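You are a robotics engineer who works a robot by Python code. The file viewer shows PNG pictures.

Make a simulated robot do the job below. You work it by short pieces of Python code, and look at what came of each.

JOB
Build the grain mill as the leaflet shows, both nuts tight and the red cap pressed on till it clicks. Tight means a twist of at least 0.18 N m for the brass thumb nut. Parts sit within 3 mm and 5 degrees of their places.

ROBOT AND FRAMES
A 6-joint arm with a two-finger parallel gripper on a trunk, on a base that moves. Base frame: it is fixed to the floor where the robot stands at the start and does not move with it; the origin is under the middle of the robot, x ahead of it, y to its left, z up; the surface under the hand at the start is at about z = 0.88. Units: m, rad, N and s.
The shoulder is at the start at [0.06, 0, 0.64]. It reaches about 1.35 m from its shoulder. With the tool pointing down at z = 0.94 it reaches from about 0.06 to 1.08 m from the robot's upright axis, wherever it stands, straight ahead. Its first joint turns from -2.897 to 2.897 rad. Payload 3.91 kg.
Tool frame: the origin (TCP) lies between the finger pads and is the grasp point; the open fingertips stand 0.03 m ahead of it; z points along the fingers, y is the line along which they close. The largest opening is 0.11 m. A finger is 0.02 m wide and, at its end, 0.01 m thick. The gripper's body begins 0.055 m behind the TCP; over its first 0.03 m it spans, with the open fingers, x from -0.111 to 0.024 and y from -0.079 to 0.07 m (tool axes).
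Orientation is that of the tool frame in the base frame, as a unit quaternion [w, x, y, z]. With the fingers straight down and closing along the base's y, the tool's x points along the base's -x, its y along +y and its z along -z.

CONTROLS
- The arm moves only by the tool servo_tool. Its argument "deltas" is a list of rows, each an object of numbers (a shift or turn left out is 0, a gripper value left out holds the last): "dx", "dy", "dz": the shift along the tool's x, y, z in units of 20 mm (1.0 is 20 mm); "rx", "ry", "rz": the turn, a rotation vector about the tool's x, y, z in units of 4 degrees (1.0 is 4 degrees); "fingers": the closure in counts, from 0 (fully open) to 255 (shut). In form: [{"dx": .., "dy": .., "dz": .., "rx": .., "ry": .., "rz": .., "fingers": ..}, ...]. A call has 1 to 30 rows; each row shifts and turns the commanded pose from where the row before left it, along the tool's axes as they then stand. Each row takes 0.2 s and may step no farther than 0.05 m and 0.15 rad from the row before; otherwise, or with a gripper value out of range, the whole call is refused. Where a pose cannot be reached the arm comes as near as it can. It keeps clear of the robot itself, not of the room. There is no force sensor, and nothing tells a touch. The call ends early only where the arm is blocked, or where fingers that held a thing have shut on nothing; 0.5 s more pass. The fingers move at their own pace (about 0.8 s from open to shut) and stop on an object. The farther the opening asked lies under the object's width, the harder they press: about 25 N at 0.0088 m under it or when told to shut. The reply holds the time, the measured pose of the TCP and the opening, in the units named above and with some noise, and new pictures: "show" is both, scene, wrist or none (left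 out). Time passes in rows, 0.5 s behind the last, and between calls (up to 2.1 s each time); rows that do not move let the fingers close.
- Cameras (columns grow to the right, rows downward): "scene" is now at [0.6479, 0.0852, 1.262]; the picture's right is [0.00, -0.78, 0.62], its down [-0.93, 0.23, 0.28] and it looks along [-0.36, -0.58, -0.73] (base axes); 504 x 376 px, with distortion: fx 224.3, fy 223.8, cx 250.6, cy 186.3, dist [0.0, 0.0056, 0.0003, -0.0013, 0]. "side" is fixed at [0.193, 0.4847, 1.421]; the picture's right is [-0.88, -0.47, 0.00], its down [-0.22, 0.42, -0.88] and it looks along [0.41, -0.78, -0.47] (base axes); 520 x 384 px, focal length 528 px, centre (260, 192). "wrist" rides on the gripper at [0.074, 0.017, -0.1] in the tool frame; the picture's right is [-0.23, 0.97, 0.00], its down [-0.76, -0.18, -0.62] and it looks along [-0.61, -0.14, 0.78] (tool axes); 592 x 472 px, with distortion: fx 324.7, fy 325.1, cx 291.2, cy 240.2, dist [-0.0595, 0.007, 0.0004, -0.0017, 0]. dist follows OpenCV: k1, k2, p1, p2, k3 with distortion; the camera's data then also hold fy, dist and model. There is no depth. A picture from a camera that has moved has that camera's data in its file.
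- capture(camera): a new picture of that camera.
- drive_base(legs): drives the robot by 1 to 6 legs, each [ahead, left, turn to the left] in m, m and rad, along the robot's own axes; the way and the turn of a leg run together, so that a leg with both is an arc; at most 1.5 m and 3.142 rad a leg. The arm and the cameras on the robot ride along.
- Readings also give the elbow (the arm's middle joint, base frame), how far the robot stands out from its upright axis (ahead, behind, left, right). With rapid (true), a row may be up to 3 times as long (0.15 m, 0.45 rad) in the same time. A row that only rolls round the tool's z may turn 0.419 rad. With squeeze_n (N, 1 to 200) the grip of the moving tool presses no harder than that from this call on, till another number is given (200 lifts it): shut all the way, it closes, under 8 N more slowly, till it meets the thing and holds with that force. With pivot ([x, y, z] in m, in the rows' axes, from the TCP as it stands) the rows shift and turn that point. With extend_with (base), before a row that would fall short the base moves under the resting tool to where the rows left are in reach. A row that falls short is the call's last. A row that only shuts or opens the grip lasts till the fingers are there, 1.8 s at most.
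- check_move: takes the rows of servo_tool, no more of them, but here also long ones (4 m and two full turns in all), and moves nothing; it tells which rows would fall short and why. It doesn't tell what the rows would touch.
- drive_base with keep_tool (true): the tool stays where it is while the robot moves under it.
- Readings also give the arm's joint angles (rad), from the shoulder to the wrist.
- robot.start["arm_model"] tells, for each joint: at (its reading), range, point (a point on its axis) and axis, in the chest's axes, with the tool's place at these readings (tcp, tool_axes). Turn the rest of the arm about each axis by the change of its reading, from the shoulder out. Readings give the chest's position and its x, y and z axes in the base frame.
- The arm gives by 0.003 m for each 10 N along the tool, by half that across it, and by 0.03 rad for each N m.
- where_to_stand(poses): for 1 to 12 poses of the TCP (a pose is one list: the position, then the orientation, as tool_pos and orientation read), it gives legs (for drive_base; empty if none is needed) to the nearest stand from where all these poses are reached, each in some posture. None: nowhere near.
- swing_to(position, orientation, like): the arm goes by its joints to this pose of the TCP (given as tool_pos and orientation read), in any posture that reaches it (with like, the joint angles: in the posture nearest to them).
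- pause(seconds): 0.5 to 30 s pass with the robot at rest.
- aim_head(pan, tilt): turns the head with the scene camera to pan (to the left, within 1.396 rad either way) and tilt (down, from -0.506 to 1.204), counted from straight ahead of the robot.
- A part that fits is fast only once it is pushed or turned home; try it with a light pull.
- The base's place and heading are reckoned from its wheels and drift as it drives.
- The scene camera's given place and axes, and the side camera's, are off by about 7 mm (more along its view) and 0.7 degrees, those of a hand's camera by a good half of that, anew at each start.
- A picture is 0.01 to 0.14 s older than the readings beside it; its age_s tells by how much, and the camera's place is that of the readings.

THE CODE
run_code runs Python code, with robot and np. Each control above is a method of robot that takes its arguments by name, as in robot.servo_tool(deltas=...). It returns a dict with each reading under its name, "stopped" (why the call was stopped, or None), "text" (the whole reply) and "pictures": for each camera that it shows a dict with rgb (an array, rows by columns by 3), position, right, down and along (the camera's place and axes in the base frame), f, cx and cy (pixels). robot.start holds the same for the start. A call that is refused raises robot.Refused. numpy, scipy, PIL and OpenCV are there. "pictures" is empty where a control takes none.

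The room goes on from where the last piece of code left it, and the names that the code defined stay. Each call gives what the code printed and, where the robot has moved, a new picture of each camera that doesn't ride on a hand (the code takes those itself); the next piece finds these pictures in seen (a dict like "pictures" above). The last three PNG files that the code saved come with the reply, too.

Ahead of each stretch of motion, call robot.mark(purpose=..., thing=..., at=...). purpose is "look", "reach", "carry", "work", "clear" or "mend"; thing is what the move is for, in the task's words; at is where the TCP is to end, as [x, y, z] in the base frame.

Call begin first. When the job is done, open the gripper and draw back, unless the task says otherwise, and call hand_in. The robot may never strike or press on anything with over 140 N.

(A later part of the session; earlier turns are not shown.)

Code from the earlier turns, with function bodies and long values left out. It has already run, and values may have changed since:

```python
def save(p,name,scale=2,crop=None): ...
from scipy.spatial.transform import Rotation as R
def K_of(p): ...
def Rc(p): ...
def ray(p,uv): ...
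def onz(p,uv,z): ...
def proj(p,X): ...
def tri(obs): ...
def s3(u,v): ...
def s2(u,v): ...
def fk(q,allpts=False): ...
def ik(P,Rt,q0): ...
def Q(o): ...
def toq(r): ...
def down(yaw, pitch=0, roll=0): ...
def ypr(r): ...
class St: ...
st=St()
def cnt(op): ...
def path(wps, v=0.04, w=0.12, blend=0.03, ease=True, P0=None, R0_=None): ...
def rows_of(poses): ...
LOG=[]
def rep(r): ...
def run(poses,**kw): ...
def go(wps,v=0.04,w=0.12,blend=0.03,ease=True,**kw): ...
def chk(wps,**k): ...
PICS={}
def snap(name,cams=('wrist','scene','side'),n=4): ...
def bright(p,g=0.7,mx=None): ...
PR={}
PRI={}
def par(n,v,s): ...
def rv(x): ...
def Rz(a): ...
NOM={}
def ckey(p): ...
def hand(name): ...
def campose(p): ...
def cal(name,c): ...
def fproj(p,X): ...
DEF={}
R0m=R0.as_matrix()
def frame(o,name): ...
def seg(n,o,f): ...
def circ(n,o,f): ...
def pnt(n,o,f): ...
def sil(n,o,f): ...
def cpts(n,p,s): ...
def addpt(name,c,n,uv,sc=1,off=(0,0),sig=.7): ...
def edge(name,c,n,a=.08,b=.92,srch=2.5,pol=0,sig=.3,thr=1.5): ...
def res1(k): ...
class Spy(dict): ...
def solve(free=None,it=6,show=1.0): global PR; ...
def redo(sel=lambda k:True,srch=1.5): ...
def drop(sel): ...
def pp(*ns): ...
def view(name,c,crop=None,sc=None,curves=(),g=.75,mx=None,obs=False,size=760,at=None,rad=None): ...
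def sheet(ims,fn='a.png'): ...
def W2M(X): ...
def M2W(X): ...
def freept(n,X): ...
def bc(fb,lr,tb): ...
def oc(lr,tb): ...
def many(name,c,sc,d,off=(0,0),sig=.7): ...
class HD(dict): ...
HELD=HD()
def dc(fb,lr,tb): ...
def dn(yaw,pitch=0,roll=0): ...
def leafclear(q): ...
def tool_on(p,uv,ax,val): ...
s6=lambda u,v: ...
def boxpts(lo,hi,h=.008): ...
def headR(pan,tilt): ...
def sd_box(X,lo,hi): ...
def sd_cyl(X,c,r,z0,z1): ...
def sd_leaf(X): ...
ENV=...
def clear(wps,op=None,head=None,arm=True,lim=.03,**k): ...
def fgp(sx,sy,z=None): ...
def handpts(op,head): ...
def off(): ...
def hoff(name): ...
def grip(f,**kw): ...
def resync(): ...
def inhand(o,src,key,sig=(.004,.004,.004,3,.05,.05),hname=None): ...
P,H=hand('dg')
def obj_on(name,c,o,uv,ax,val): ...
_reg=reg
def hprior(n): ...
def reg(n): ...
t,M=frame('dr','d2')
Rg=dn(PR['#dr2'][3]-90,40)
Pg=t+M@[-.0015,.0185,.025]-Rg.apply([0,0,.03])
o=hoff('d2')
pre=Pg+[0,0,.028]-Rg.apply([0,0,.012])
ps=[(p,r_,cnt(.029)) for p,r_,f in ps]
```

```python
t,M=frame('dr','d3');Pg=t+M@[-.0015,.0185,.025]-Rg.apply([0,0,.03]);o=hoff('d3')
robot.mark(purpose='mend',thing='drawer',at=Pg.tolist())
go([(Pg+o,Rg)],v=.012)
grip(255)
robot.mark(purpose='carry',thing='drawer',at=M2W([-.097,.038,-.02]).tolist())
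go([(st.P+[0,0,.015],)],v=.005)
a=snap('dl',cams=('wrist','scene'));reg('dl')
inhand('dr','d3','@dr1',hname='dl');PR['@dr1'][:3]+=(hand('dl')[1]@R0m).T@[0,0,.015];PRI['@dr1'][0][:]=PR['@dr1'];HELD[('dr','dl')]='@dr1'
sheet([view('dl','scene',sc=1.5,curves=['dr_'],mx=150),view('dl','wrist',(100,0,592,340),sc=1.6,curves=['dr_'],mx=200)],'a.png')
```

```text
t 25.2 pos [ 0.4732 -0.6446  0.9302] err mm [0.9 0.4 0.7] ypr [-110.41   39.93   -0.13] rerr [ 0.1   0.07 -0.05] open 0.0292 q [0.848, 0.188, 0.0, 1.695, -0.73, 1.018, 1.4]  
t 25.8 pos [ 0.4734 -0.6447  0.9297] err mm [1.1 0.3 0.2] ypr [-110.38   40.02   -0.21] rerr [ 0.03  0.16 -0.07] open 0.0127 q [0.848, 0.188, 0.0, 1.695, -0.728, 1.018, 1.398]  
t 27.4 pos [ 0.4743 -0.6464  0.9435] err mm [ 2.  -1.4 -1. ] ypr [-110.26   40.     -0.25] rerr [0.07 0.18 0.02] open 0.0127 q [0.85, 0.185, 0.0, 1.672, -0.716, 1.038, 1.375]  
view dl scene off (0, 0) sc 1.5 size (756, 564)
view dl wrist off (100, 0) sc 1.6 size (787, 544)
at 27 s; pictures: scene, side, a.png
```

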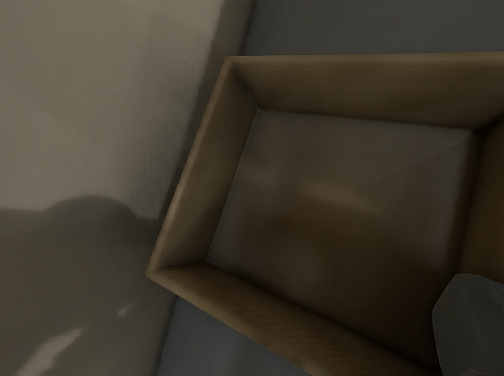

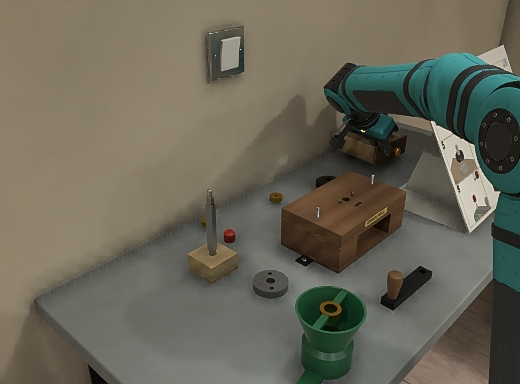

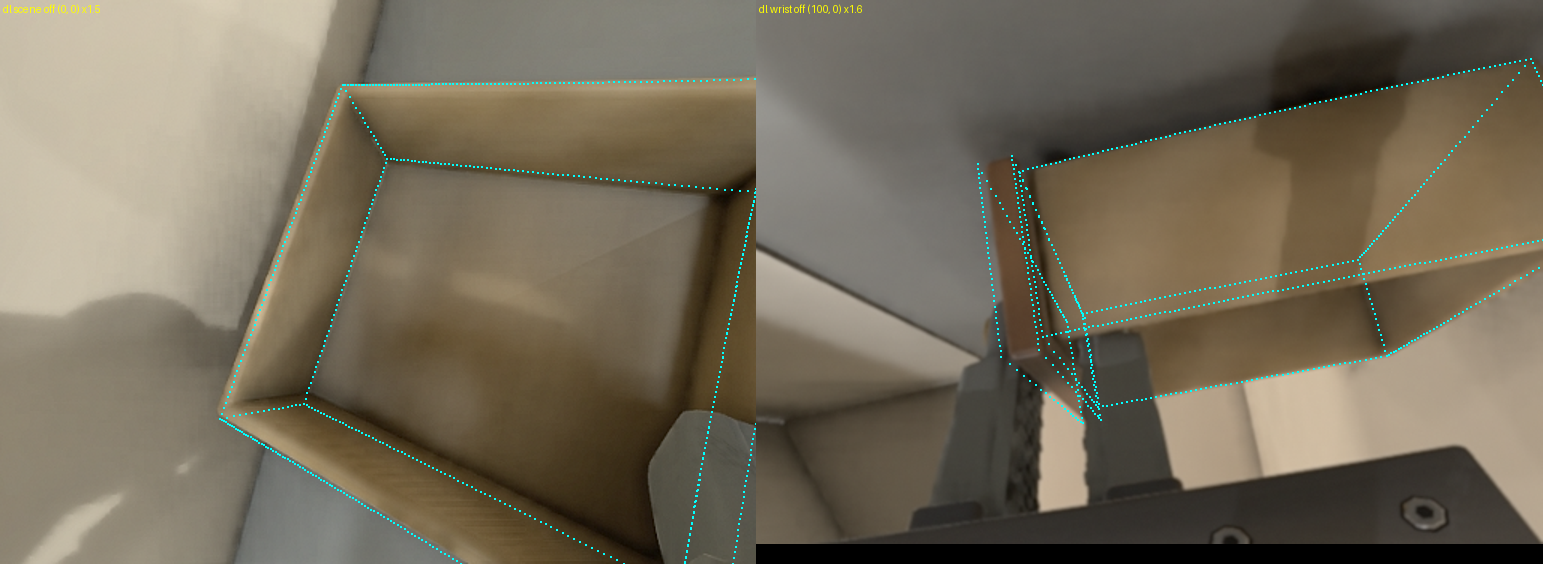

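```python
def fit_dr(n):
    for s in (5,2):
        edge(n,'scene','dr_ebt',.1,.9,s);edge(n,'scene','dr_ert',.25,.95,s);edge(n,'scene','dr_elt',.55,.95,s)
        edge(n,'wrist','dr_ebt',.45,.95,s);edge(n,'wrist','dr_vFl',.1,.7,s);edge(n,'wrist','dr_ert',.3,.95,s);edge(n,'wrist','dr_elb',.08,.85,s)
        solve(show=2)
fit_dr('dl');pp('@dr1')
go([(st.P+[0,0,.02],),(M2W([.105,-.26,.04])+o,)],v=[.01,.015],blend=.02)
a=snap('dl2',cams=('wrist','scene'));reg('dl2');par('@dr2',PR['@dr1'],PRI['@dr1'][1]);HELD[('dr','dl2')]='@dr2'
fit_dr('dl2');pp('@dr2')
```

```text
large residuals [(('dl', 'wrist', 'dr_vFl'), 7.5)]
@dr1 [-0.002   0.002  -0.0618 89.8631  0.0055  0.696 ] +- [0.0003 0.0002 0.0006 0.1442 0.0021 0.002 ]
t 29.4 pos [ 0.4788 -0.6087  0.9984] err mm [ 0.8  0.1 -0.2] ypr [-110.18   40.03   -0.28] rerr [0.04 0.21 0.08] open 0.0127 q [0.808, 0.129, 0.0, 1.641, -0.693, 1.131, 1.347]  
@dr2 [-0.002   0.0021 -0.0619 90.0048  0.0054  0.6986] +- [0.0003 0.0002 0.0006 0.1445 0.0022 0.002 ]
at 29 s; pictures: scene, side
```

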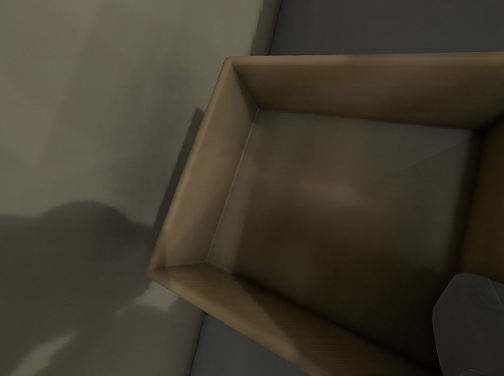

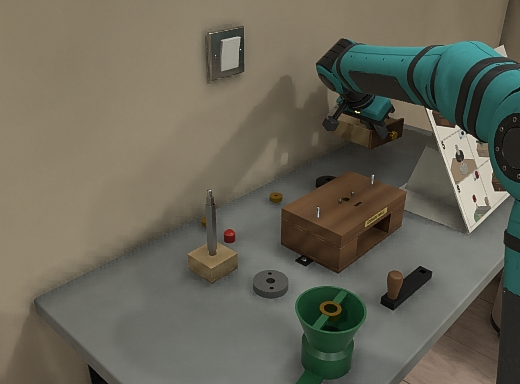

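```python
drop(lambda k:k[:3]==('dl','wrist','dr_vFl'))
par('#cr0',[-.173,.017,-.065,87,0,0],[.01,.01,.003,10,1e-6,1e-6]);DEF['cr']='#cr0'
par('d_cr',[.012,.105,.012,.012,.004,.092],[.003,.01,.003,.003,.001,.005])  # behind hole, beyond hole, half width, thickness, half hole, knob
def cc(e,lr,tb): d=PR['d_cr'];return [-d[0] if e=='h' else d[1],d[2] if lr=='l' else -d[2],0 if tb=='t' else -d[3]]
for e in 'hk':
    for lr in 'lr':
        seg('cr_v'+e+lr,'cr',lambda e=e,lr=lr:(cc(e,lr,'t'),cc(e,lr,'b')))
        for tb in 'tb': pnt('crp_'+e+lr+tb,'cr',lambda a=(e,lr,tb):cc(*a))
    for tb in 'tb': seg('cr_e'+e+tb,'cr',lambda e=e,tb=tb:(cc(e,'l',tb),cc(e,'r',tb)))
for lr in 'lr':
    for tb in 'tb': seg('cr_e'+lr+tb,'cr',lambda lr=lr,tb=tb:(cc('h',lr,tb),cc('k',lr,tb)))
pnt('crh','cr',lambda:[0,0,0]);del PR['x_crh']
many('over','side',3,dict(crp_hrt=(1258,797),crp_hlt=(1297,816),crp_klt=(1178,912),crp_krt=(1143,893),crp_klb=(1178,928),crp_hlb=(1295,831),crp_krb=(1142,908)))
many('over','wrist',2.5,dict(crp_hrt=(545,183),crp_hlb=(530,126),crp_klb=(797,82)))
many('over','scene',3,dict(crp_hrt=(285,516),crp_hlt=(293,571)))
solve(show=2);pp('#cr0','d_cr')
def hand_for(key,tm,Mm):
    # hand pose that puts the held thing at (tm,Mm) in mill axes
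    B,Bm=frame('box','start');d=PR[key];Ml=rv([d[4],d[5],0])@Rz(d[3]);H=Bm@Mm@Ml.T
    return B+Bm@np.array(tm,float)-H@d[:3],R.from_matrix(H@R0m.T)
def roff(name): return st.R*R.from_matrix(hand(name)[1]).inv()
_handpts=handpts;st.held=None
def handpts(op,head):
    d=_handpts(op,head)
    if st.held:
        k=PR[st.held[0]];d['held']=(k[:3]+st.held[1]@(rv([k[4],k[5],0])@Rz(k[3])).T)@R0m.T
    return d
st.held=('@dr2',np.r_[boxpts([0,-.0526,0],[.115,.0526,.041]),boxpts([-.008,-.059,0],[0,.059,.0456])])
def Ry(a): return rv([0,np.radians(a),0])
def sd_in(key,lo,hi): return lambda X:sd_box((X-PR[key][:3])@Rz(PR[key][3]),lo,hi)
ENV['crank']=sd_in('#cr0',[-.012,-.012,-.012],[.105,.012,0])
Ps,Rs=hand_for('@dr2',[-.194,0,-.042],Ry(3.5))
wps=[(M2W([.10,-.12,.11]),dn(-92,40)),(M2W([.05,.035,.115]),dn(-90,40)),(M2W([-.20,.038,.105]),Rs),(Ps,Rs)]
clear(wps,op=.0127,lim=.04,blend=.05);print(ypr(Rs),W2M(Ps))
```

```text
#cr0 [-0.1723  0.0169 -0.0647 87.9996  0.      0.    ] +- [0.0006 0.0006 0.0007 0.2883 0.     0.    ]
d_cr [0.0119 0.1054 0.0114 0.0101 0.004  0.092 ] +- [0.0006 0.0008 0.0003 0.0009 0.001  0.005 ]
{('cam', 'hopper'): (0.0315, 0.98), ('held', 'table'): (0.028, 0.98), ('held', 'wall'): (0.0211, 0.0), ('held', 'box'): (0.0117, 0.98), ('held', 'crank'): (0.0207, 0.98)}
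forearm axis-leaflet 0.112 qmin [ 0.37 -0.55  0.    1.64 -0.71  1.13  1.35] qmax [ 0.8   0.13  0.    2.29 -0.69  1.5   1.54]
[-102.0716   39.9228   -4.9749] [-0.1928  0.0384  0.0068]
at 29 s; pictures: none, as the robot has not moved
```

```python
wps=[(M2W([.10,-.12,.11]),dn(-92,40)),(M2W([.05,.035,.115]),dn(-90,40)),(M2W([-.203,.038,.105]),Rs),(Ps+M2W([-.002,0,0])-M2W([0,0,0]),Rs)]
go(wps,v=[.028,.028,.028,.018],blend=.05)
a=snap('ds');reg('ds');HELD[('dr','ds')]='@dr2'
sheet([view('ds','scene',sc=1.5,curves=['dr_','box_e','op_e'],mx=200),view('ds','wrist',(100,0,592,340),sc=1.6,curves=['dr_','cr_e','op_e','box_e'],mx=200)],'a.png')
sheet([view('ds','side',(270,130,520,340),sc=4,curves=['dr_','op_e'])],'b.png')
```

```text
t 36.0 pos [ 0.2677 -0.2442  0.9637] err mm [ 0.7 -1.3 -0.7] ypr [-102.     39.92   -4.82] rerr [-0.02 -0.12  0.18] open 0.0127 q [0.442, -0.548, 0.0, 2.292, -0.712, 1.374, 1.506]  
view ds scene off (0, 0) sc 1.5 size (756, 564)
view ds wrist off (100, 0) sc 1.6 size (787, 544)
view ds side off (270, 130) sc 4 size (1000, 840)
at 36 s; pictures: scene, side, a.png, b.png
```

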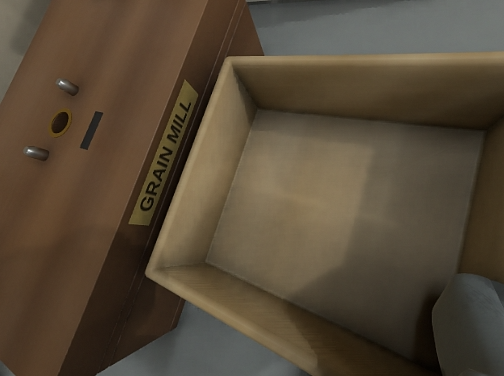

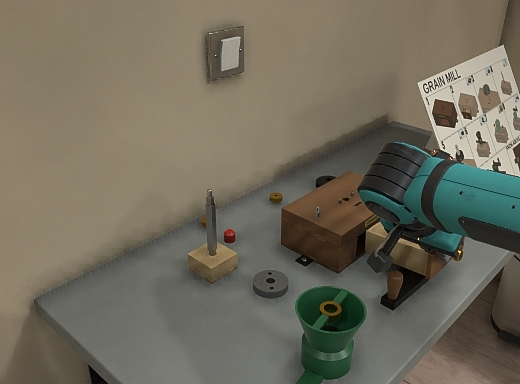

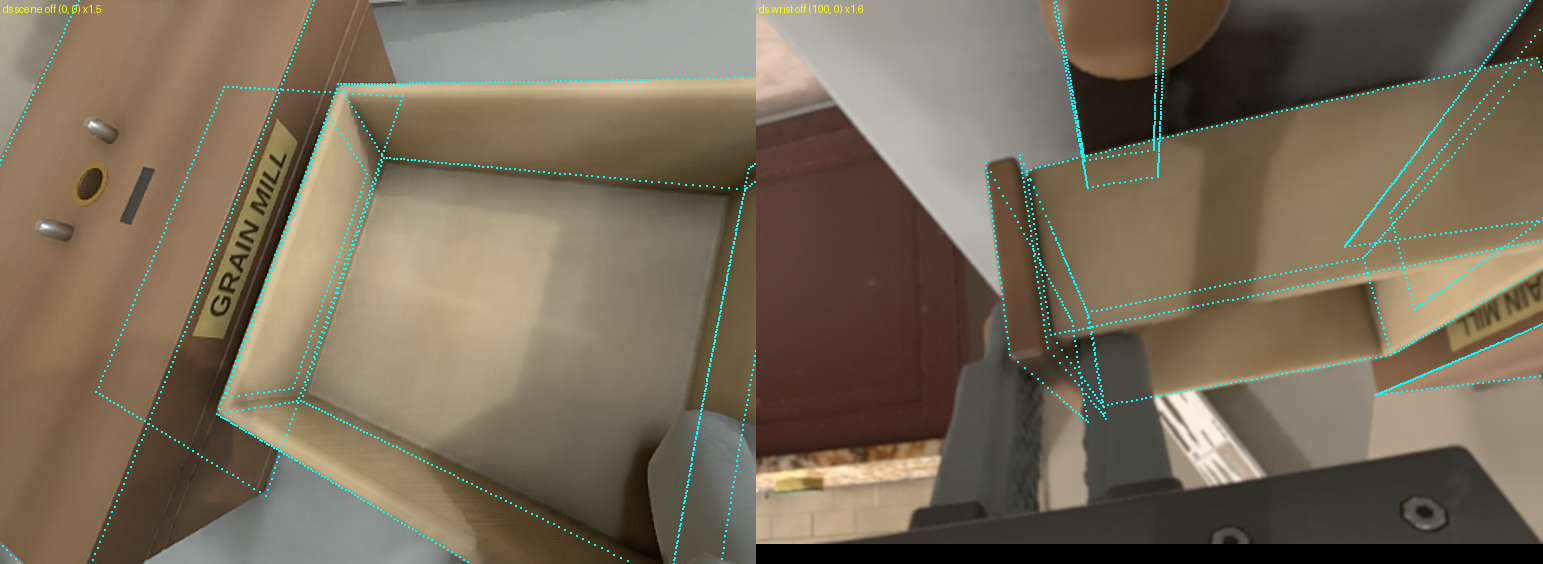

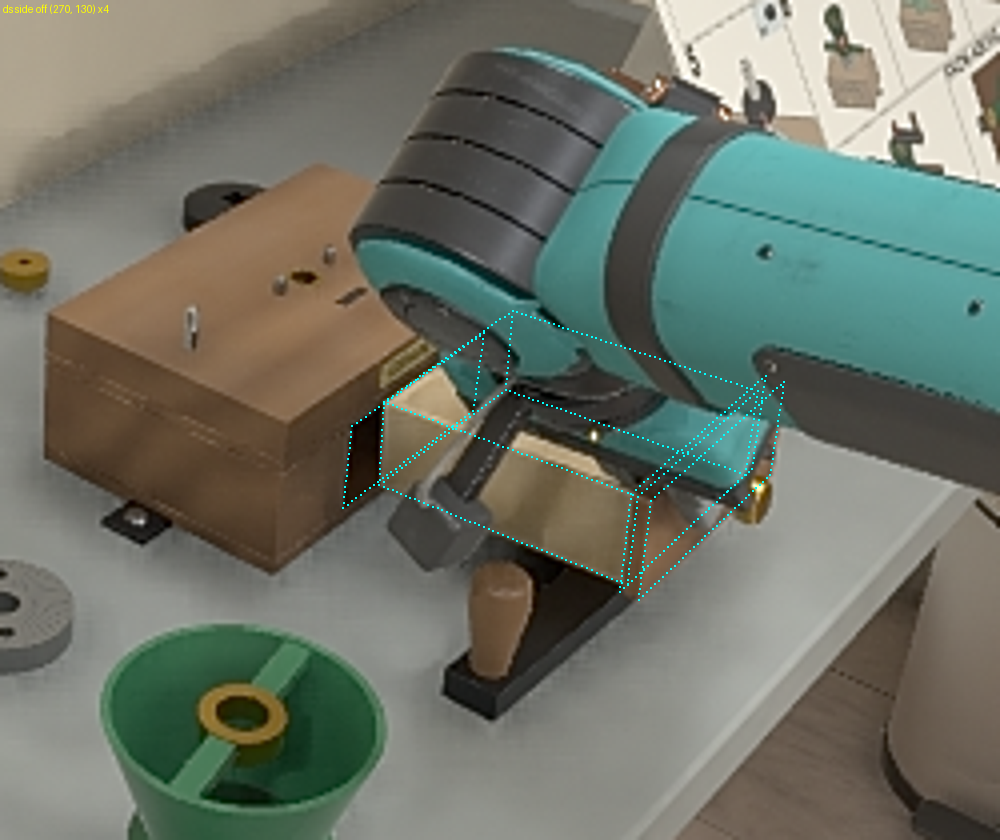

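```python
par('d_bush',[.0065,.009],.001);circ('bush_i','box',lambda:(0,0,0.0002,PR['d_bush'][0]));circ('bush_o','box',lambda:(0,0,0.0002,PR['d_bush'][1]))
for s in (5,2):
    edge('ds','scene','box_eft',.22,.78,s);edge('ds','scene','box_vfl',.45,.95,s);edge('ds','scene','box_vfr',.2,.7,s);edge('ds','scene','box_efb',.01,.07,s)
    edge('ds','wrist','box_eft',.65,.97,s);edge('ds','wrist','box_vfr',.03,.2,s)
    edge('ds','side','dr_vbl',.1,.9,2);edge('ds','side','dr_elb',.05,.3,2)
    addpt('ds','scene','box_c',(60.3,122.5))
    solve(show=2)
edge('ds','scene','bush_o',0,.97,1.5);edge('ds','scene','bush_i',0,.97,1.5)
fit_dr('ds');pp('@dr2','h_ds','d_bush','d_box','d_open','p_box')
def inM(o,name):
    t,M=frame(o,name);B,Bm=frame('box',name);return (t-B)@Bm,R.from_matrix(Bm.T@M).as_euler('ZYX',degrees=True)
print(inM('dr','ds'))
sheet([view('ds','scene',(60,200,230,376),sc=4,curves=['op_e']),view('ds','scene',(0,60,120,180),sc=6,curves=['bush'])],'a.png')
sheet([view('stg','side',(325,200,405,280),sc=9,curves=['op_e']),view('leaf','scene',(0,190,60,290),sc=7,curves=['op_e'])],'b.png')
```

```text
@dr2 [-0.0022  0.0021 -0.0617 89.9789  0.0074  0.6961] +- [0.0002 0.0002 0.0006 0.1161 0.0017 0.0017]
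h_ds [-0.0002  0.0008  0.0002 -0.0003  0.002  -0.0011] +- [0.0004 0.0005 0.0004 0.001  0.0011 0.001 ]
d_bush [0.0062 0.0088] +- [0.0001 0.0001]
d_box [0.0655 0.064  0.1045 0.0769] +- [0.0003 0.0003 0.0002 0.0003]
d_open [ 0.0538 -0.0256 -0.068 ] +- [0.0002 0.0004 0.0006]
p_box [  0.4459  -0.3311   0.9579 -15.0962   0.       0.    ] +- [0.0004 0.0005 0.0005 0.0798 0.     0.    ]
(array([-0.1962,  0.0002, -0.0426]), array([ 0.0623,  3.4059, -0.1809]))
view ds scene off (60, 200) sc 4 size (680, 704)
view ds scene off (0, 60) sc 6 size (720, 720)
view stg side off (325, 200) sc 9 size (720, 720)
view leaf scene off (0, 190) sc 7 size (420, 700)
at 36 s; pictures: a.png, b.png
```

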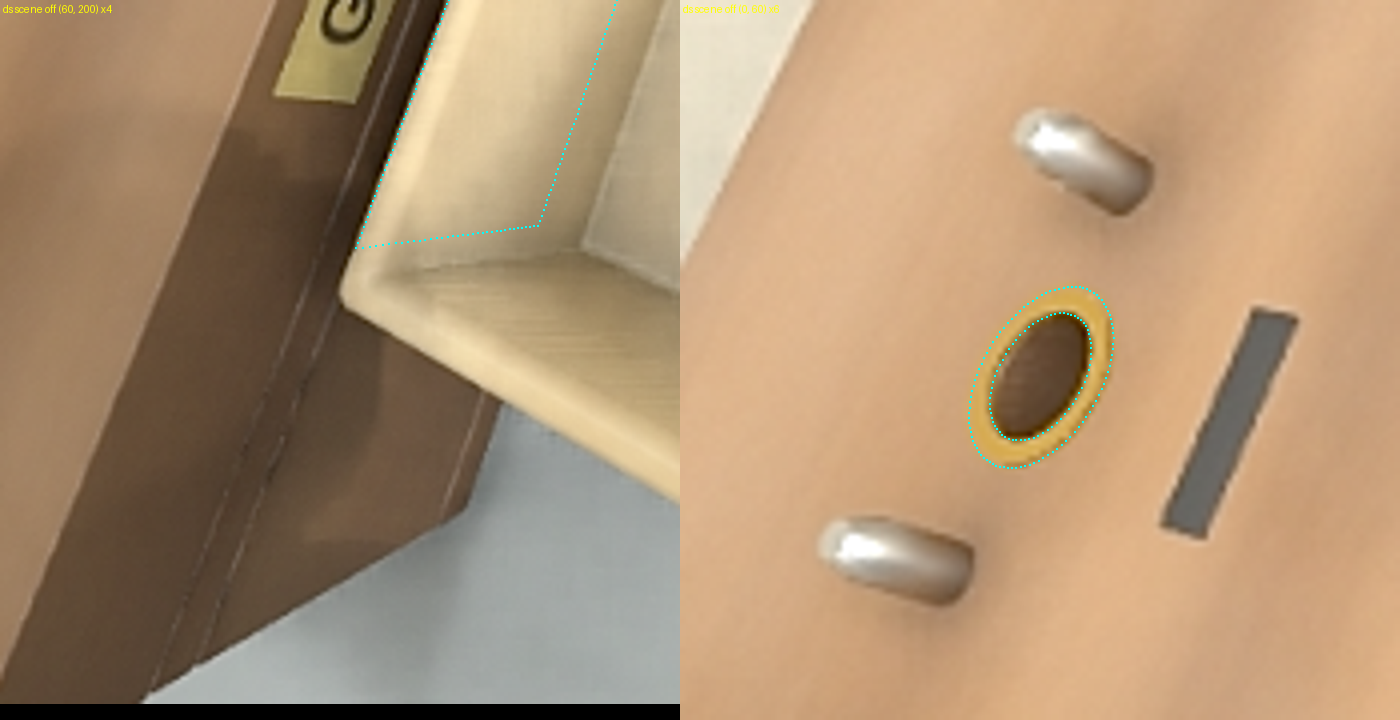

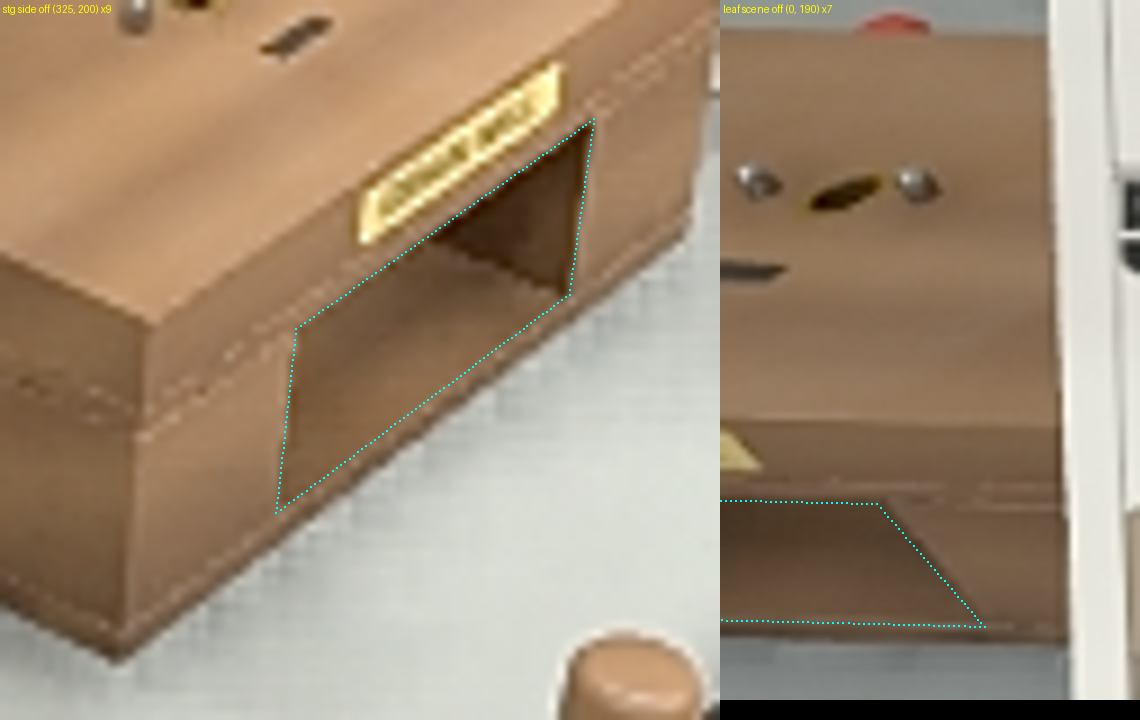

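```python
def U(uv,off,sc): return (np.array(uv,float)+.5)/sc-.5+off
fr=-PR['d_box'][0]
for uv in [(240,467),(270,473),(222,597),(456,478),(445,508),(482,460)]: print('ds',obj_on('ds','scene','box',U(uv,(60,200),4),0,fr))
for uv in [(140,437),(123,638),(120,664),(150,325)]: print('side',obj_on('stg','side','box',U(uv,(325,200),9),0,fr),obj_on('stg','side','box',U(uv,(325,200),9),1,.1045))
for z in (0,-.02,-.025,-.069,-.071,-.077): print(z,(fproj(PICS['stg']['side'],M2W([[fr,.1045,z]]))[0]-(325,200)+.5)*9-.5,(fproj(PICS['leaf']['scene'],M2W([[fr,-.07,z]]))[0]-(0,190)+.5)*7-.5)
g=PICS['leaf']['scene']['rgbf'].mean(2)
print(np.round(g[246:286,43:46].mean(1)));print(np.round(g[246:286,14:19].mean(1)))
for uv in [(1128-680,185),(950-680,573)]: print('pin foot',obj_on('ds','scene','box',U(uv,(0,60),6),2,0))
for uv in [(1030-680,128),(832-680,543)]: print('pin top',obj_on('ds','scene','box',U(uv,(0,60),6),0,0))
```

```text
ds [-0.0655  0.0795 -0.0201]
ds [-0.0655  0.0819 -0.0255]
ds [-0.0655  0.0964 -0.0253]
ds [-0.0655  0.0969 -0.0701]
ds [-0.0655  0.1017 -0.0699]
ds [-0.0655  0.096  -0.0767]
side [-0.0655  0.1043 -0.0252] [-0.0656  0.1045 -0.025 ]
side [-0.0655  0.1038 -0.0708] [-0.0659  0.1045 -0.0702]
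side [-0.0655  0.104  -0.0768] [-0.0658  0.1045 -0.0764]
side [-0.0655  0.1044 -0.0008] [-0.0656  0.1045 -0.0007]
0 [149.9204 321.6233] [163.8303 422.9532]
-0.02 [141.4801 413.9035] [218.5064 488.2398]
-0.025 [139.399  436.6573] [231.5776 503.8797]
-0.069 [121.5653 631.6372] [337.5019 631.0429]
-0.071 [120.7746 640.2819] [341.9614 636.4124]
-0.077 [118.4127 666.1053] [355.1704 652.3237]
[71. 71. 71. 73. 70. 57. 56. 55. 54. 52. 51. 49. 47. 58. 51. 47. 58. 45. 47. 48. 49. 50. 51. 52. 54. 53. 53. 53. 51. 50. 49. 46. 44. 45. 45. 39. 64. 68. 74.
 75.]
[75. 75. 75. 80. 55. 55. 55. 54. 54. 53. 51. 49. 51. 56. 50. 34. 30. 31. 30. 30. 30. 31. 34. 36. 37. 39. 41. 42. 44. 45. 45. 44. 53. 42. 36. 47. 79. 76. 78.
 77.]
pin foot [ 0.0002 -0.0192  0.    ]
pin foot [0.0003 0.019  0.    ]
pin top [ 0.     -0.0191  0.008 ]
pin top [0.     0.0194 0.0082]
at 36 s; pictures: none, as the robot has not moved
```

```python
drop(lambda k:k[2] in('op_eb','op_lb','op_rb'));PR['d_open'][2]=-.0703;PRI['d_open'][0][2]=-.0703
def drpose(depth,zb,tilt,v=0):
    M=Ry(tilt);return hand_for('@dr2',np.array([fr+depth,v,zb])-M@[.115,0,0],M)
def cmd(PR_,name): return (PR_[0]+st.o,st.ro*PR_[1])
def setoff(name): st.o=hoff(name);st.ro=roff(name);print('offset mm',np.round(st.o*1000,1),'deg',np.round(np.degrees(st.ro.as_rotvec()),2))
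def C(x): return (x[0]+st.o,st.ro*x[1])+tuple(x[2:])
setoff('ds')
go([C(drpose(-.012,-.064,3.5)),C(drpose(-.005,-.0675,3.5))],v=.007,blend=.004)
a=snap('dm');reg('dm');HELD[('dr','dm')]='@dr2'
for s in (5,2):
    edge('dm','scene','box_eft',.25,.78,s);edge('dm','scene','box_vfr',.3,.7,s);edge('dm','scene','bush_o',0,.97,min(s,2));edge('dm','scene','bush_i',0,.97,min(s,2))
    edge('dm','wrist','box_vfr',.08,.3,s);edge('dm','side','dr_vbl',.1,.9,2)
    solve(show=2)
print(inM('dr','dm'),hoff('dm'));t,M=frame('dr','dm');print('back bottom',W2M(t+M@[.115,0,0]))
sheet([view('dm','scene',(0,0,330,376),sc=2,curves=['box_eft','box_v','op_e','bush'],mx=200),view('dm','wrist',(220,0,592,340),sc=2.2,curves=['op_e','box_eft','box_v'],mx=200)],'a.png')
sheet([view('dm','side',(335,210,465,310),sc=6,curves=['op_el'])],'b.png')
```

```text
offset mm [-0.4  0.4  0.5] deg [ 0.04  0.   -0.12]
t 37.3 pos [ 0.2776 -0.2466  0.9454] err mm [-0.  -0.5 -1.3] ypr [-102.     39.92   -4.82] rerr [-0.22 -0.16  0.25] open 0.0127 q [0.438, -0.522, 0.0, 2.313, -0.719, 1.342, 1.539]  
(array([-0.1856, -0.0005, -0.0607]), array([ 0.1046,  3.4113, -0.1972])) [0.0001 0.0007 0.0008]
back bottom [-0.0708 -0.0003 -0.0676]
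view dm scene off (0, 0) sc 2 size (660, 752)
view dm wrist off (220, 0) sc 2.2 size (818, 748)
view dm side off (335, 210) sc 6 size (780, 600)
at 37 s; pictures: scene, side, a.png, b.png
```

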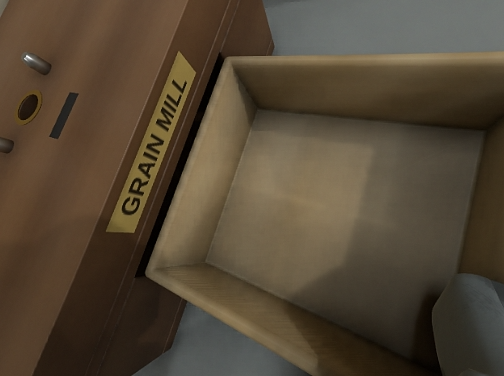

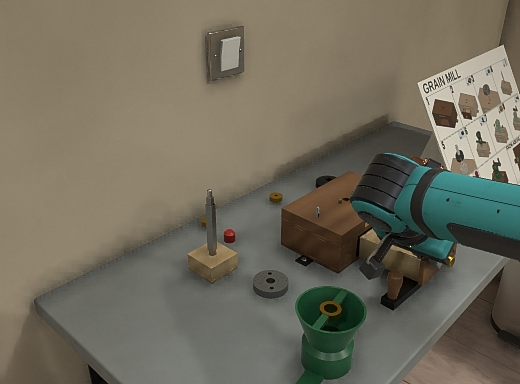

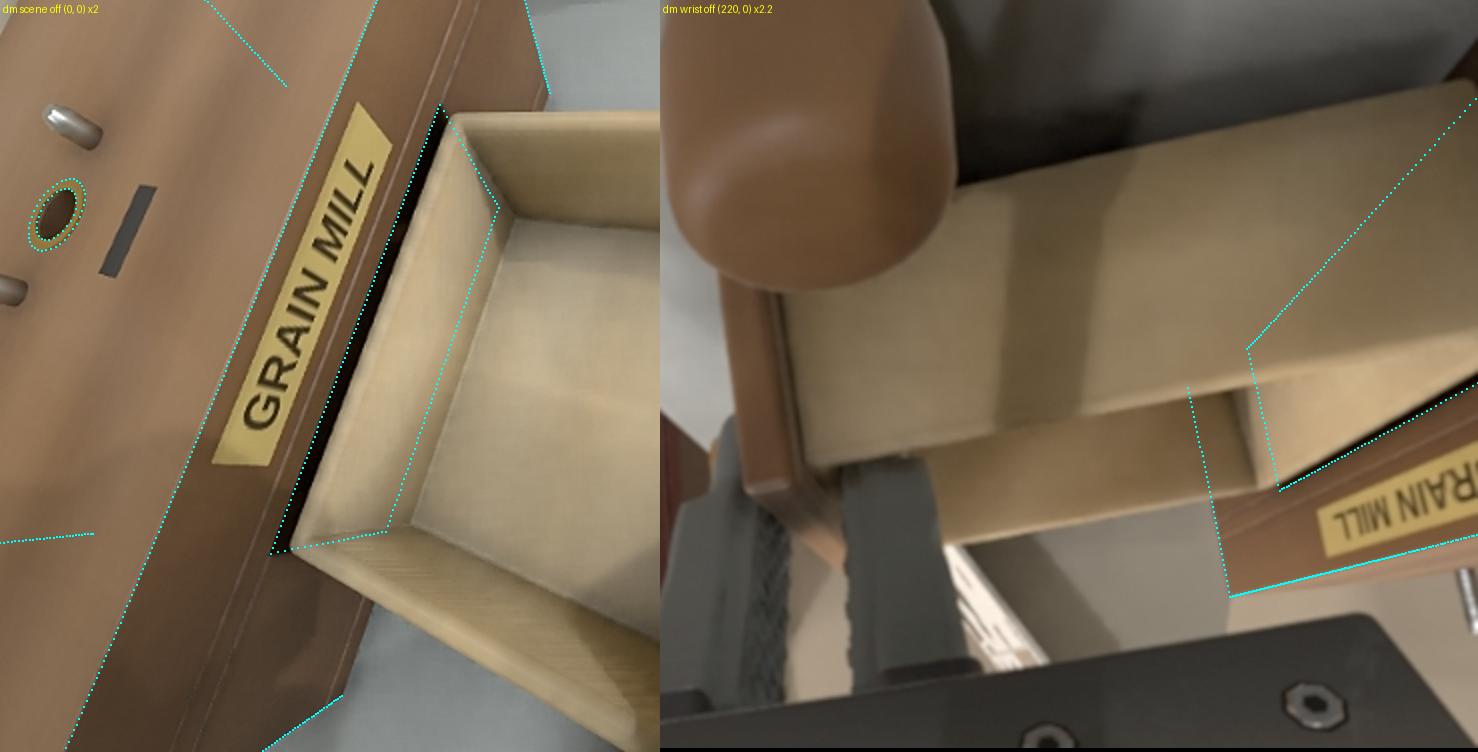

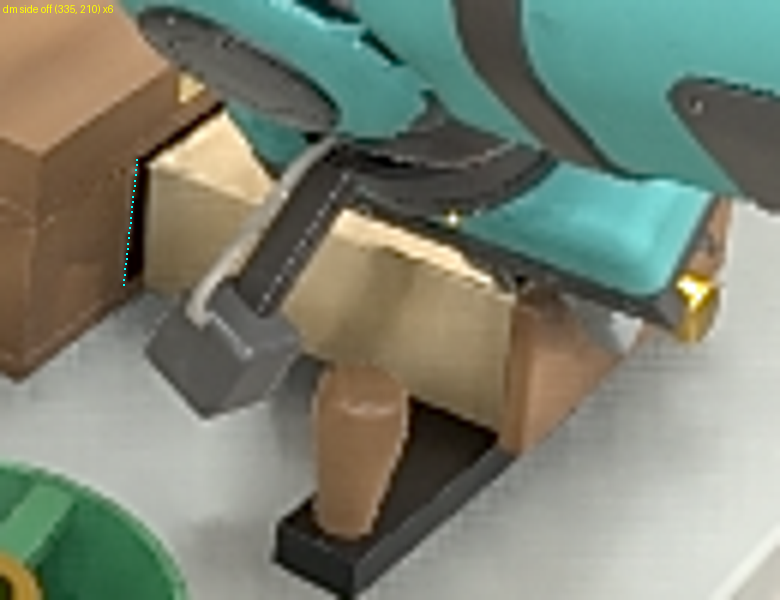

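```python
setoff('dm')
r=go([C(drpose(.006,-.068,3.5))],v=.005)
e=(np.array(r['tool_pos'])-st.P+st.o)@frame('box','dm')[1];print(e)
assert abs(e[0])<.0028
r=go([C(drpose(.031,-.0693,3.3)),C(drpose(.052,-.069,.4)),C(drpose(.085,-.0695,0))],v=.009,blend=.005)
a=snap('di');reg('di');HELD[('dr','di')]='@dr2'
sheet([view('di','scene',sc=1.5,curves=['box_eft','op_et','dr_ert'],mx=200),view('di','wrist',(100,0,592,340),sc=1.6,curves=['op_et','box_eft','dr_vFl'],mx=200)],'a.png')
```

```text
offset mm [0.1 0.7 0.8] deg [ 0.26  0.05 -0.22]
t 38.5 pos [ 0.2899 -0.2507  0.946 ] err mm [ 1.2 -1.9 -0.6] ypr [-101.88   39.36   -5.17] rerr [ 0.17 -0.05  0.26] open 0.0127 q [0.436, -0.497, 0.0, 2.295, -0.71, 1.34, 1.541]  
[ 0.0015 -0.0008  0.0003]
t 41.3 pos [ 0.3634 -0.2686  0.9378] err mm [ 1.5 -0.  -0.2] ypr [-105.06   39.6    -0.63] rerr [ 0.04 -0.03 -0.01] open 0.0127 q [0.4, -0.367, 0.0, 2.231, -0.726, 1.271, 1.66]  
view di scene off (0, 0) sc 1.5 size (756, 564)
view di wrist off (100, 0) sc 1.6 size (787, 544)
at 41 s; pictures: scene, side, a.png
```

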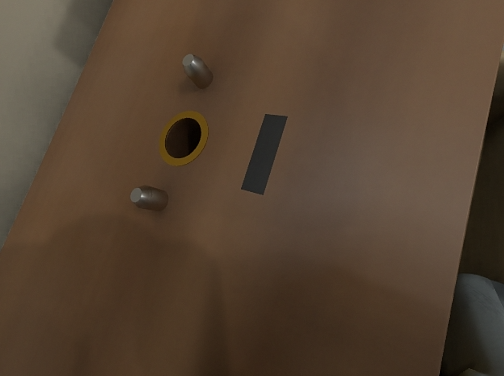

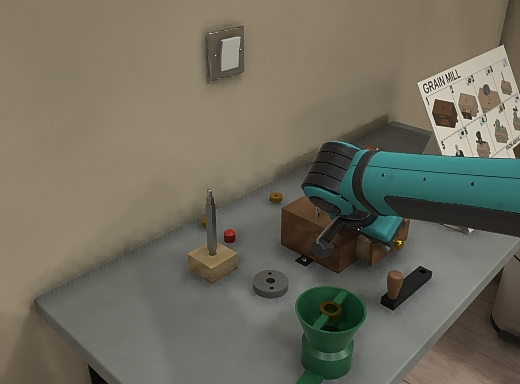

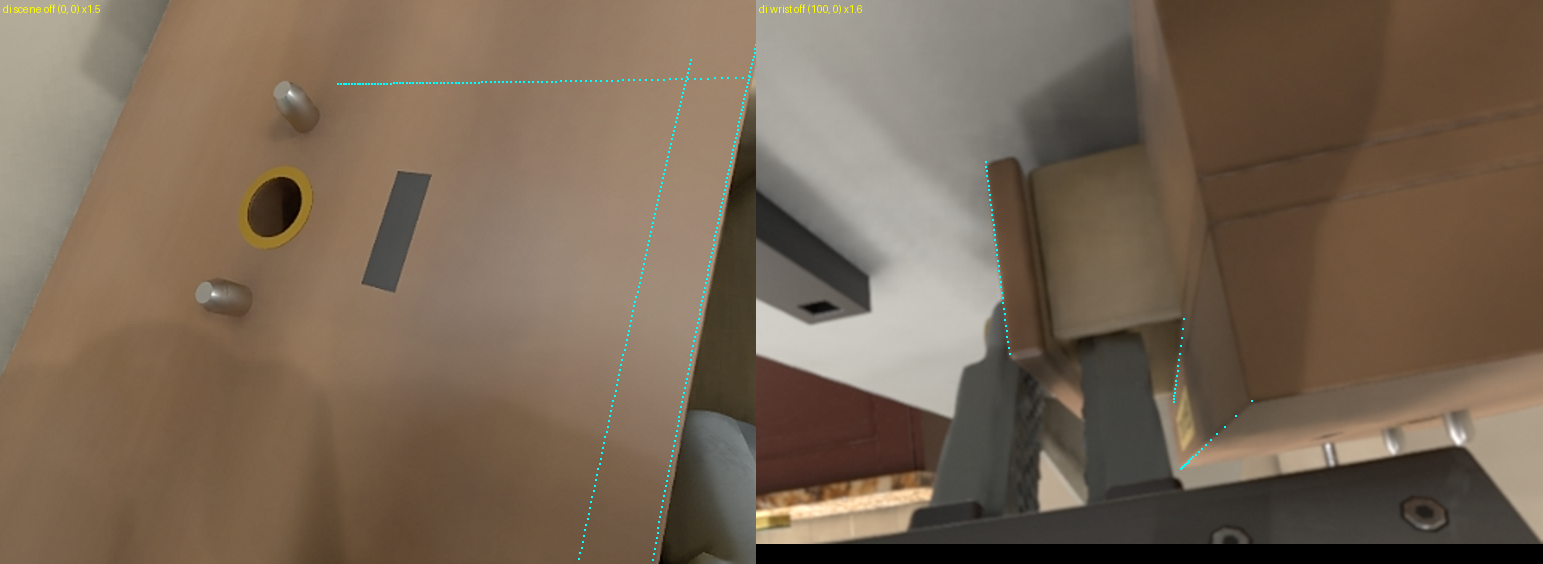

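```python
par('d_pin',[.019,.003,.008,.002],[.001,.0005,.001,.0005])
for s,n in ((1,'l'),(-1,'r')):
    circ('pin_t'+n,'box',lambda s=s:(0,s*PR['d_pin'][0],PR['d_pin'][2],PR['d_pin'][3]))
    circ('pin_b'+n,'box',lambda s=s:(0,s*PR['d_pin'][0],0,PR['d_pin'][1]))
    for e in (1,-1): sil('pin_s%s%d'%(n,e),'box',lambda s=s,e=e:(0,s*PR['d_pin'][0],0,PR['d_pin'][1],.005,PR['d_pin'][1],e))
par('d_slot',[-.028,-.022,.011],.003)
def slc(i): d=PR['d_slot'];return [[d[0],d[2],0],[d[1],d[2],0],[d[1],-d[2],0],[d[0],-d[2],0]][i%4]
for i in range(4): seg('slot_%d'%i,'box',lambda i=i:(slc(i),slc(i+1)));pnt('slotp_%d'%i,'box',lambda i=i:slc(i))
many('di','scene',1.5,dict(box_c=(276,207),slotp_0=(396,292),slotp_1=(362,283),slotp_2=(398,171),slotp_3=(432,175)));solve(show=2)
for s in (3,1.5):
    for n in ('di','dm','ds'):
        for i in range(4): edge(n,'scene','slot_%d'%i,.2,.8,s)
    for c in ['bush_o','bush_i']: edge('di','scene',c,0,.97,1.5)
    for n in 'lr':
        edge('di','scene','pin_t'+n,.3,.7,1.5);edge('di','scene','pin_b'+n,-.2,.2,1.5);edge('ds','scene','pin_t'+n,.3,.7,1.5);edge('ds','scene','pin_b'+n,-.2,.2,1.5)
    edge('di','scene','box_eft',.4,.62,s+2);edge('di','scene','box_ebt',.4,.75,s)
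    edge('di','wrist','box_elt',.02,.25,s+1);edge('di','wrist','box_vfl',.05,.55,s+1)
    solve(show=2)
pp('d_pin','d_slot','d_box','d_bush','c_scene_2','c_wrist','h_di');print(inM('dr','di'));fr=-PR['d_box'][0]
setoff('di');st.held=None
ENV['drawer']=lambda X:np.minimum(sd_box(X,[-.103,-.059,-.07],[-.095,.059,-.0245]),sd_box(X,[-.095,.047,-.07],[-.06,.0526,-.029]))
Rp=dn(-90,25);tipat=lambda X,Rt:M2W(X)-Rt.apply([0,0,.03])
Pn=hand('di')[0];op=.02
wps=[(Pn+[0,0,.026]-st.R.apply([0,0,.014]),),(tipat([-.158,.01,-.008],Rp),Rp),(tipat([-.158,-.004,-.057],Rp),Rp)]
clear(wps+[(tipat([-.117,-.004,-.057],Rp),Rp)],op=op,lim=.03,blend=.012)
```

```text
d_pin [0.0191 0.003  0.008  0.0018] +- [0.     0.     0.0001 0.0001]
d_slot [-0.029  -0.0229  0.01  ] +- [0.0001 0.0001 0.    ]
d_box [0.0652 0.0643 0.1045 0.077 ] +- [0.0001 0.0002 0.0002 0.0002]
d_bush [0.0063 0.0086] +- [0. 0.]
c_scene_2 [-0.0022 -0.0015  0.004  -0.0063  0.0078 -0.0045] +- [0.0003 0.0001 0.0005 0.001  0.0009 0.0012]
c_wrist [0.0008 0.0021 0.0018 0.0013 0.0019 0.0054] +- [0.0002 0.0002 0.0004 0.0009 0.0008 0.0011]
h_di [ 0.0004 -0.0007 -0.0001 -0.0015  0.002  -0.0002] +- [0.0003 0.0003 0.0003 0.0009 0.001  0.0009]
(array([-0.0936,  0.0008, -0.0691]), array([-0.2828,  0.215 ,  0.1672]))
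offset mm [-1.9  0.7  0.4] deg [ 0.05 -0.09  0.03]
{('finger', 'table'): (0.0158, 0.93), ('finger', 'box'): (0.0057, 0.07), ('finger', 'crank'): (0.0041, 0.8), ('finger', 'drawer'): (-0.004, 0.87), ('body', 'box'): (0.0099, 0.93), ('cam', 'box'): (0.0295, 0.93)}
forearm axis-leaflet 0.267 qmin [ 0.39 -0.46  0.    2.17 -0.72  1.19  1.31] qmax [ 0.64 -0.37  0.    2.23 -0.43  1.33  1.65]
at 41 s; pictures: none, as the robot has not moved
```

```python
robot.mark(purpose='clear',thing='drawer',at=wps[0][0].tolist())
grip(cnt(.02))
e=tipat([-.154,-.003,-.054],Rp)
robot.mark(purpose='reach',thing='drawer knob',at=e.tolist())
go([(wps[0][0]+st.o,),C((tipat([-.154,.01,-.008],Rp),Rp)),C((e,Rp))],v=.016,blend=.012)
e=tipat([-.1177,-.003,-.054],Rp)
robot.mark(purpose='work',thing='drawer',at=e.tolist())
go([C((e,Rp))],v=.007)
a=snap('dp');reg('dp');par('#dr3',[fr,0,-.0703,0,0,0],[.005,.002,.001,1,.01,.01]);HELD[('dr','dp')]='#dr3'
sheet([view('dp','wrist',(200,0,592,340),sc=2,curves=['box_eft','box_vfl','dr_vFl','dr_vPl'],mx=200),view('dp','side',(300,180,430,290),sc=6,curves=['dr_vFl'])],'a.png')
```

```text
t 41.9 pos [ 0.3626 -0.2688  0.9362] err mm [ 0.7 -0.2 -1.8] ypr [-104.86   39.6    -0.7 ] rerr [0.05 0.03 0.14] open 0.0195 q [0.4, -0.368, 0.0, 2.234, -0.726, 1.267, 1.656]  
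t 44.7 pos [ 0.2974 -0.2798  0.93  ] err mm [-0.   1.1 -1.5] ypr [-105.12   24.93    0.26] rerr [-0.04 -0.16  0.02] open 0.0195 q [0.653, -0.456, 0.0, 2.25, -0.429, 1.203, 1.311]  
t 46.4 pos [ 0.3333 -0.29    0.9307] err mm [ 0.8  0.3 -0.8] ypr [-105.12   24.93    0.26] rerr [-0.04 -0.16  0.02] open 0.0192 q [0.613, -0.391, 0.0, 2.208, -0.438, 1.197, 1.358]  
view dp wrist off (200, 0) sc 2 size (784, 680)
view dp side off (300, 180) sc 6 size (780, 660)
at 46 s; pictures: scene, side, a.png
```

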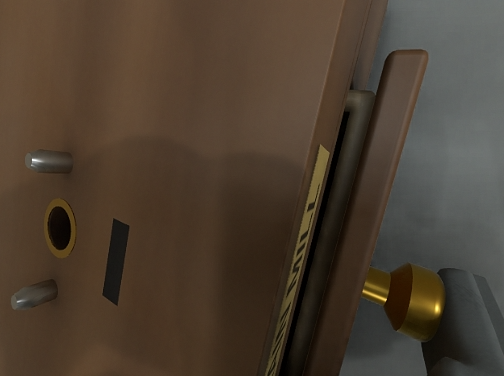

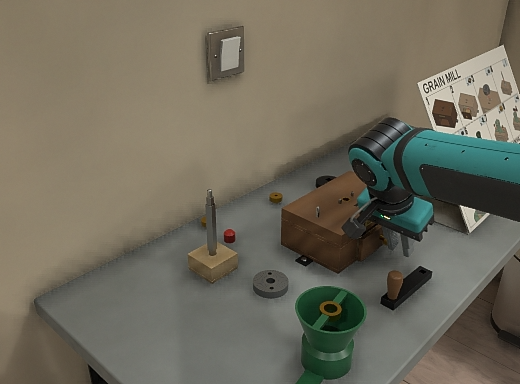

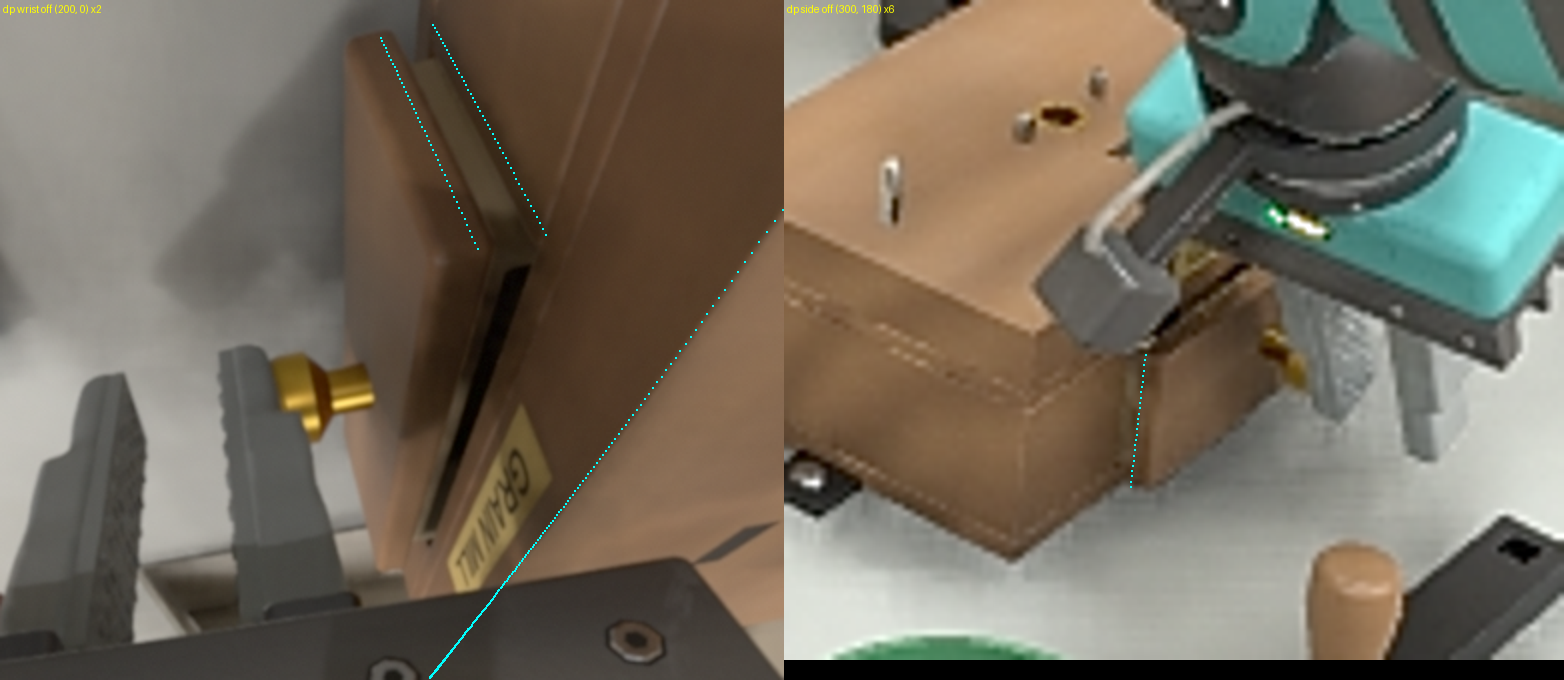

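```python
def fit_top(n,c='scene',bush=True,slot=True):
    for s in (4,1.5):
        if slot:
            for i in range(4): edge(n,c,'slot_%d'%i,.2,.8,s)
        if bush and s<2:
            for k in ['bush_o','bush_i']: edge(n,c,k,0,.97,1.5)
        solve(free=['h_'+n],show=9)
fit_top('dp');edge('dp','wrist','box_eft',.25,.6,3)
many('dp','wrist',2,dict(drp_Flb=(345,42),drp_Flt=(441,262),drp_Frt=(378,570)),(200,0),sig=1.5)
many('dp','scene',1,dict(drp_Frt=(430,49),drp_Prt=(394,50)),sig=1.5)
solve(show=2);edge('dp','scene','dr_eFt',.5,.92,3);edge('dp','wrist','dr_eFb',.05,.35,3);solve(show=2);pp('#dr3','h_dp');print(W2M(hand('dp')[0]),hoff('dp'))
```

```text
no edge ('dp', 'scene', 'slot_2', 0.2)
#dr3 [-0.0714 -0.0007 -0.0694 -0.1078  0.0056  0.0021] +- [0.0003 0.0004 0.0005 0.131  0.0053 0.0043]
h_dp [-0.001  -0.0009 -0.0004 -0.0021 -0.0009  0.0003] +- [0.0003 0.0003 0.0003 0.0011 0.0011 0.0011]
[-0.1197  0.0089 -0.0277] [0.0002 0.0006 0.0012]
at 46 s; pictures: none, as the robot has not moved
```

```python
def dM(x): return frame('box','start')[1]@np.array(x,float)
robot.mark(purpose='work',thing='drawer',at=(st.P+dM([.0078,0,0])).tolist())
go([(st.P+dM([.0078,0,0]),)],v=.003)
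a=snap('dp2');reg('dp2');par('#dr4',[fr,0,-.07,0,0,0],[.005,.002,.001,1,.01,.01]);HELD[('dr','dp2')]='#dr4'
fit_top('dp2');edge('dp2','wrist','box_eft',.25,.6,3);edge('dp2','scene','dr_eFt',.5,.92,5);edge('dp2','wrist','dr_eFb',.05,.35,5);solve(show=2);pp('#dr4');print(W2M(hand('dp2')[0]),hoff('dp2'))
sheet([view('dp2','wrist',(200,0,592,340),sc=2,curves=['dr_vFl'],mx=200)],'a.png')
```

```text
t 47.5 pos [ 0.3387 -0.2926  0.931 ] err mm [-1.3 -0.2 -0.5] ypr [-105.24   25.03    0.06] rerr [-0.09  0.05 -0.19] open 0.0186 q [0.606, -0.379, 0.0, 2.199, -0.44, 1.199, 1.367]  
#dr4 [-0.0655 -0.     -0.0698  0.1138  0.0024 -0.0022] +- [0.0003 0.002  0.0008 0.1403 0.0088 0.0067]
[-0.1131  0.0085 -0.0275] [0.0014 0.0006 0.0008]
view dp2 wrist off (200, 0) sc 2 size (784, 680)
at 48 s; pictures: scene, side, a.png
```

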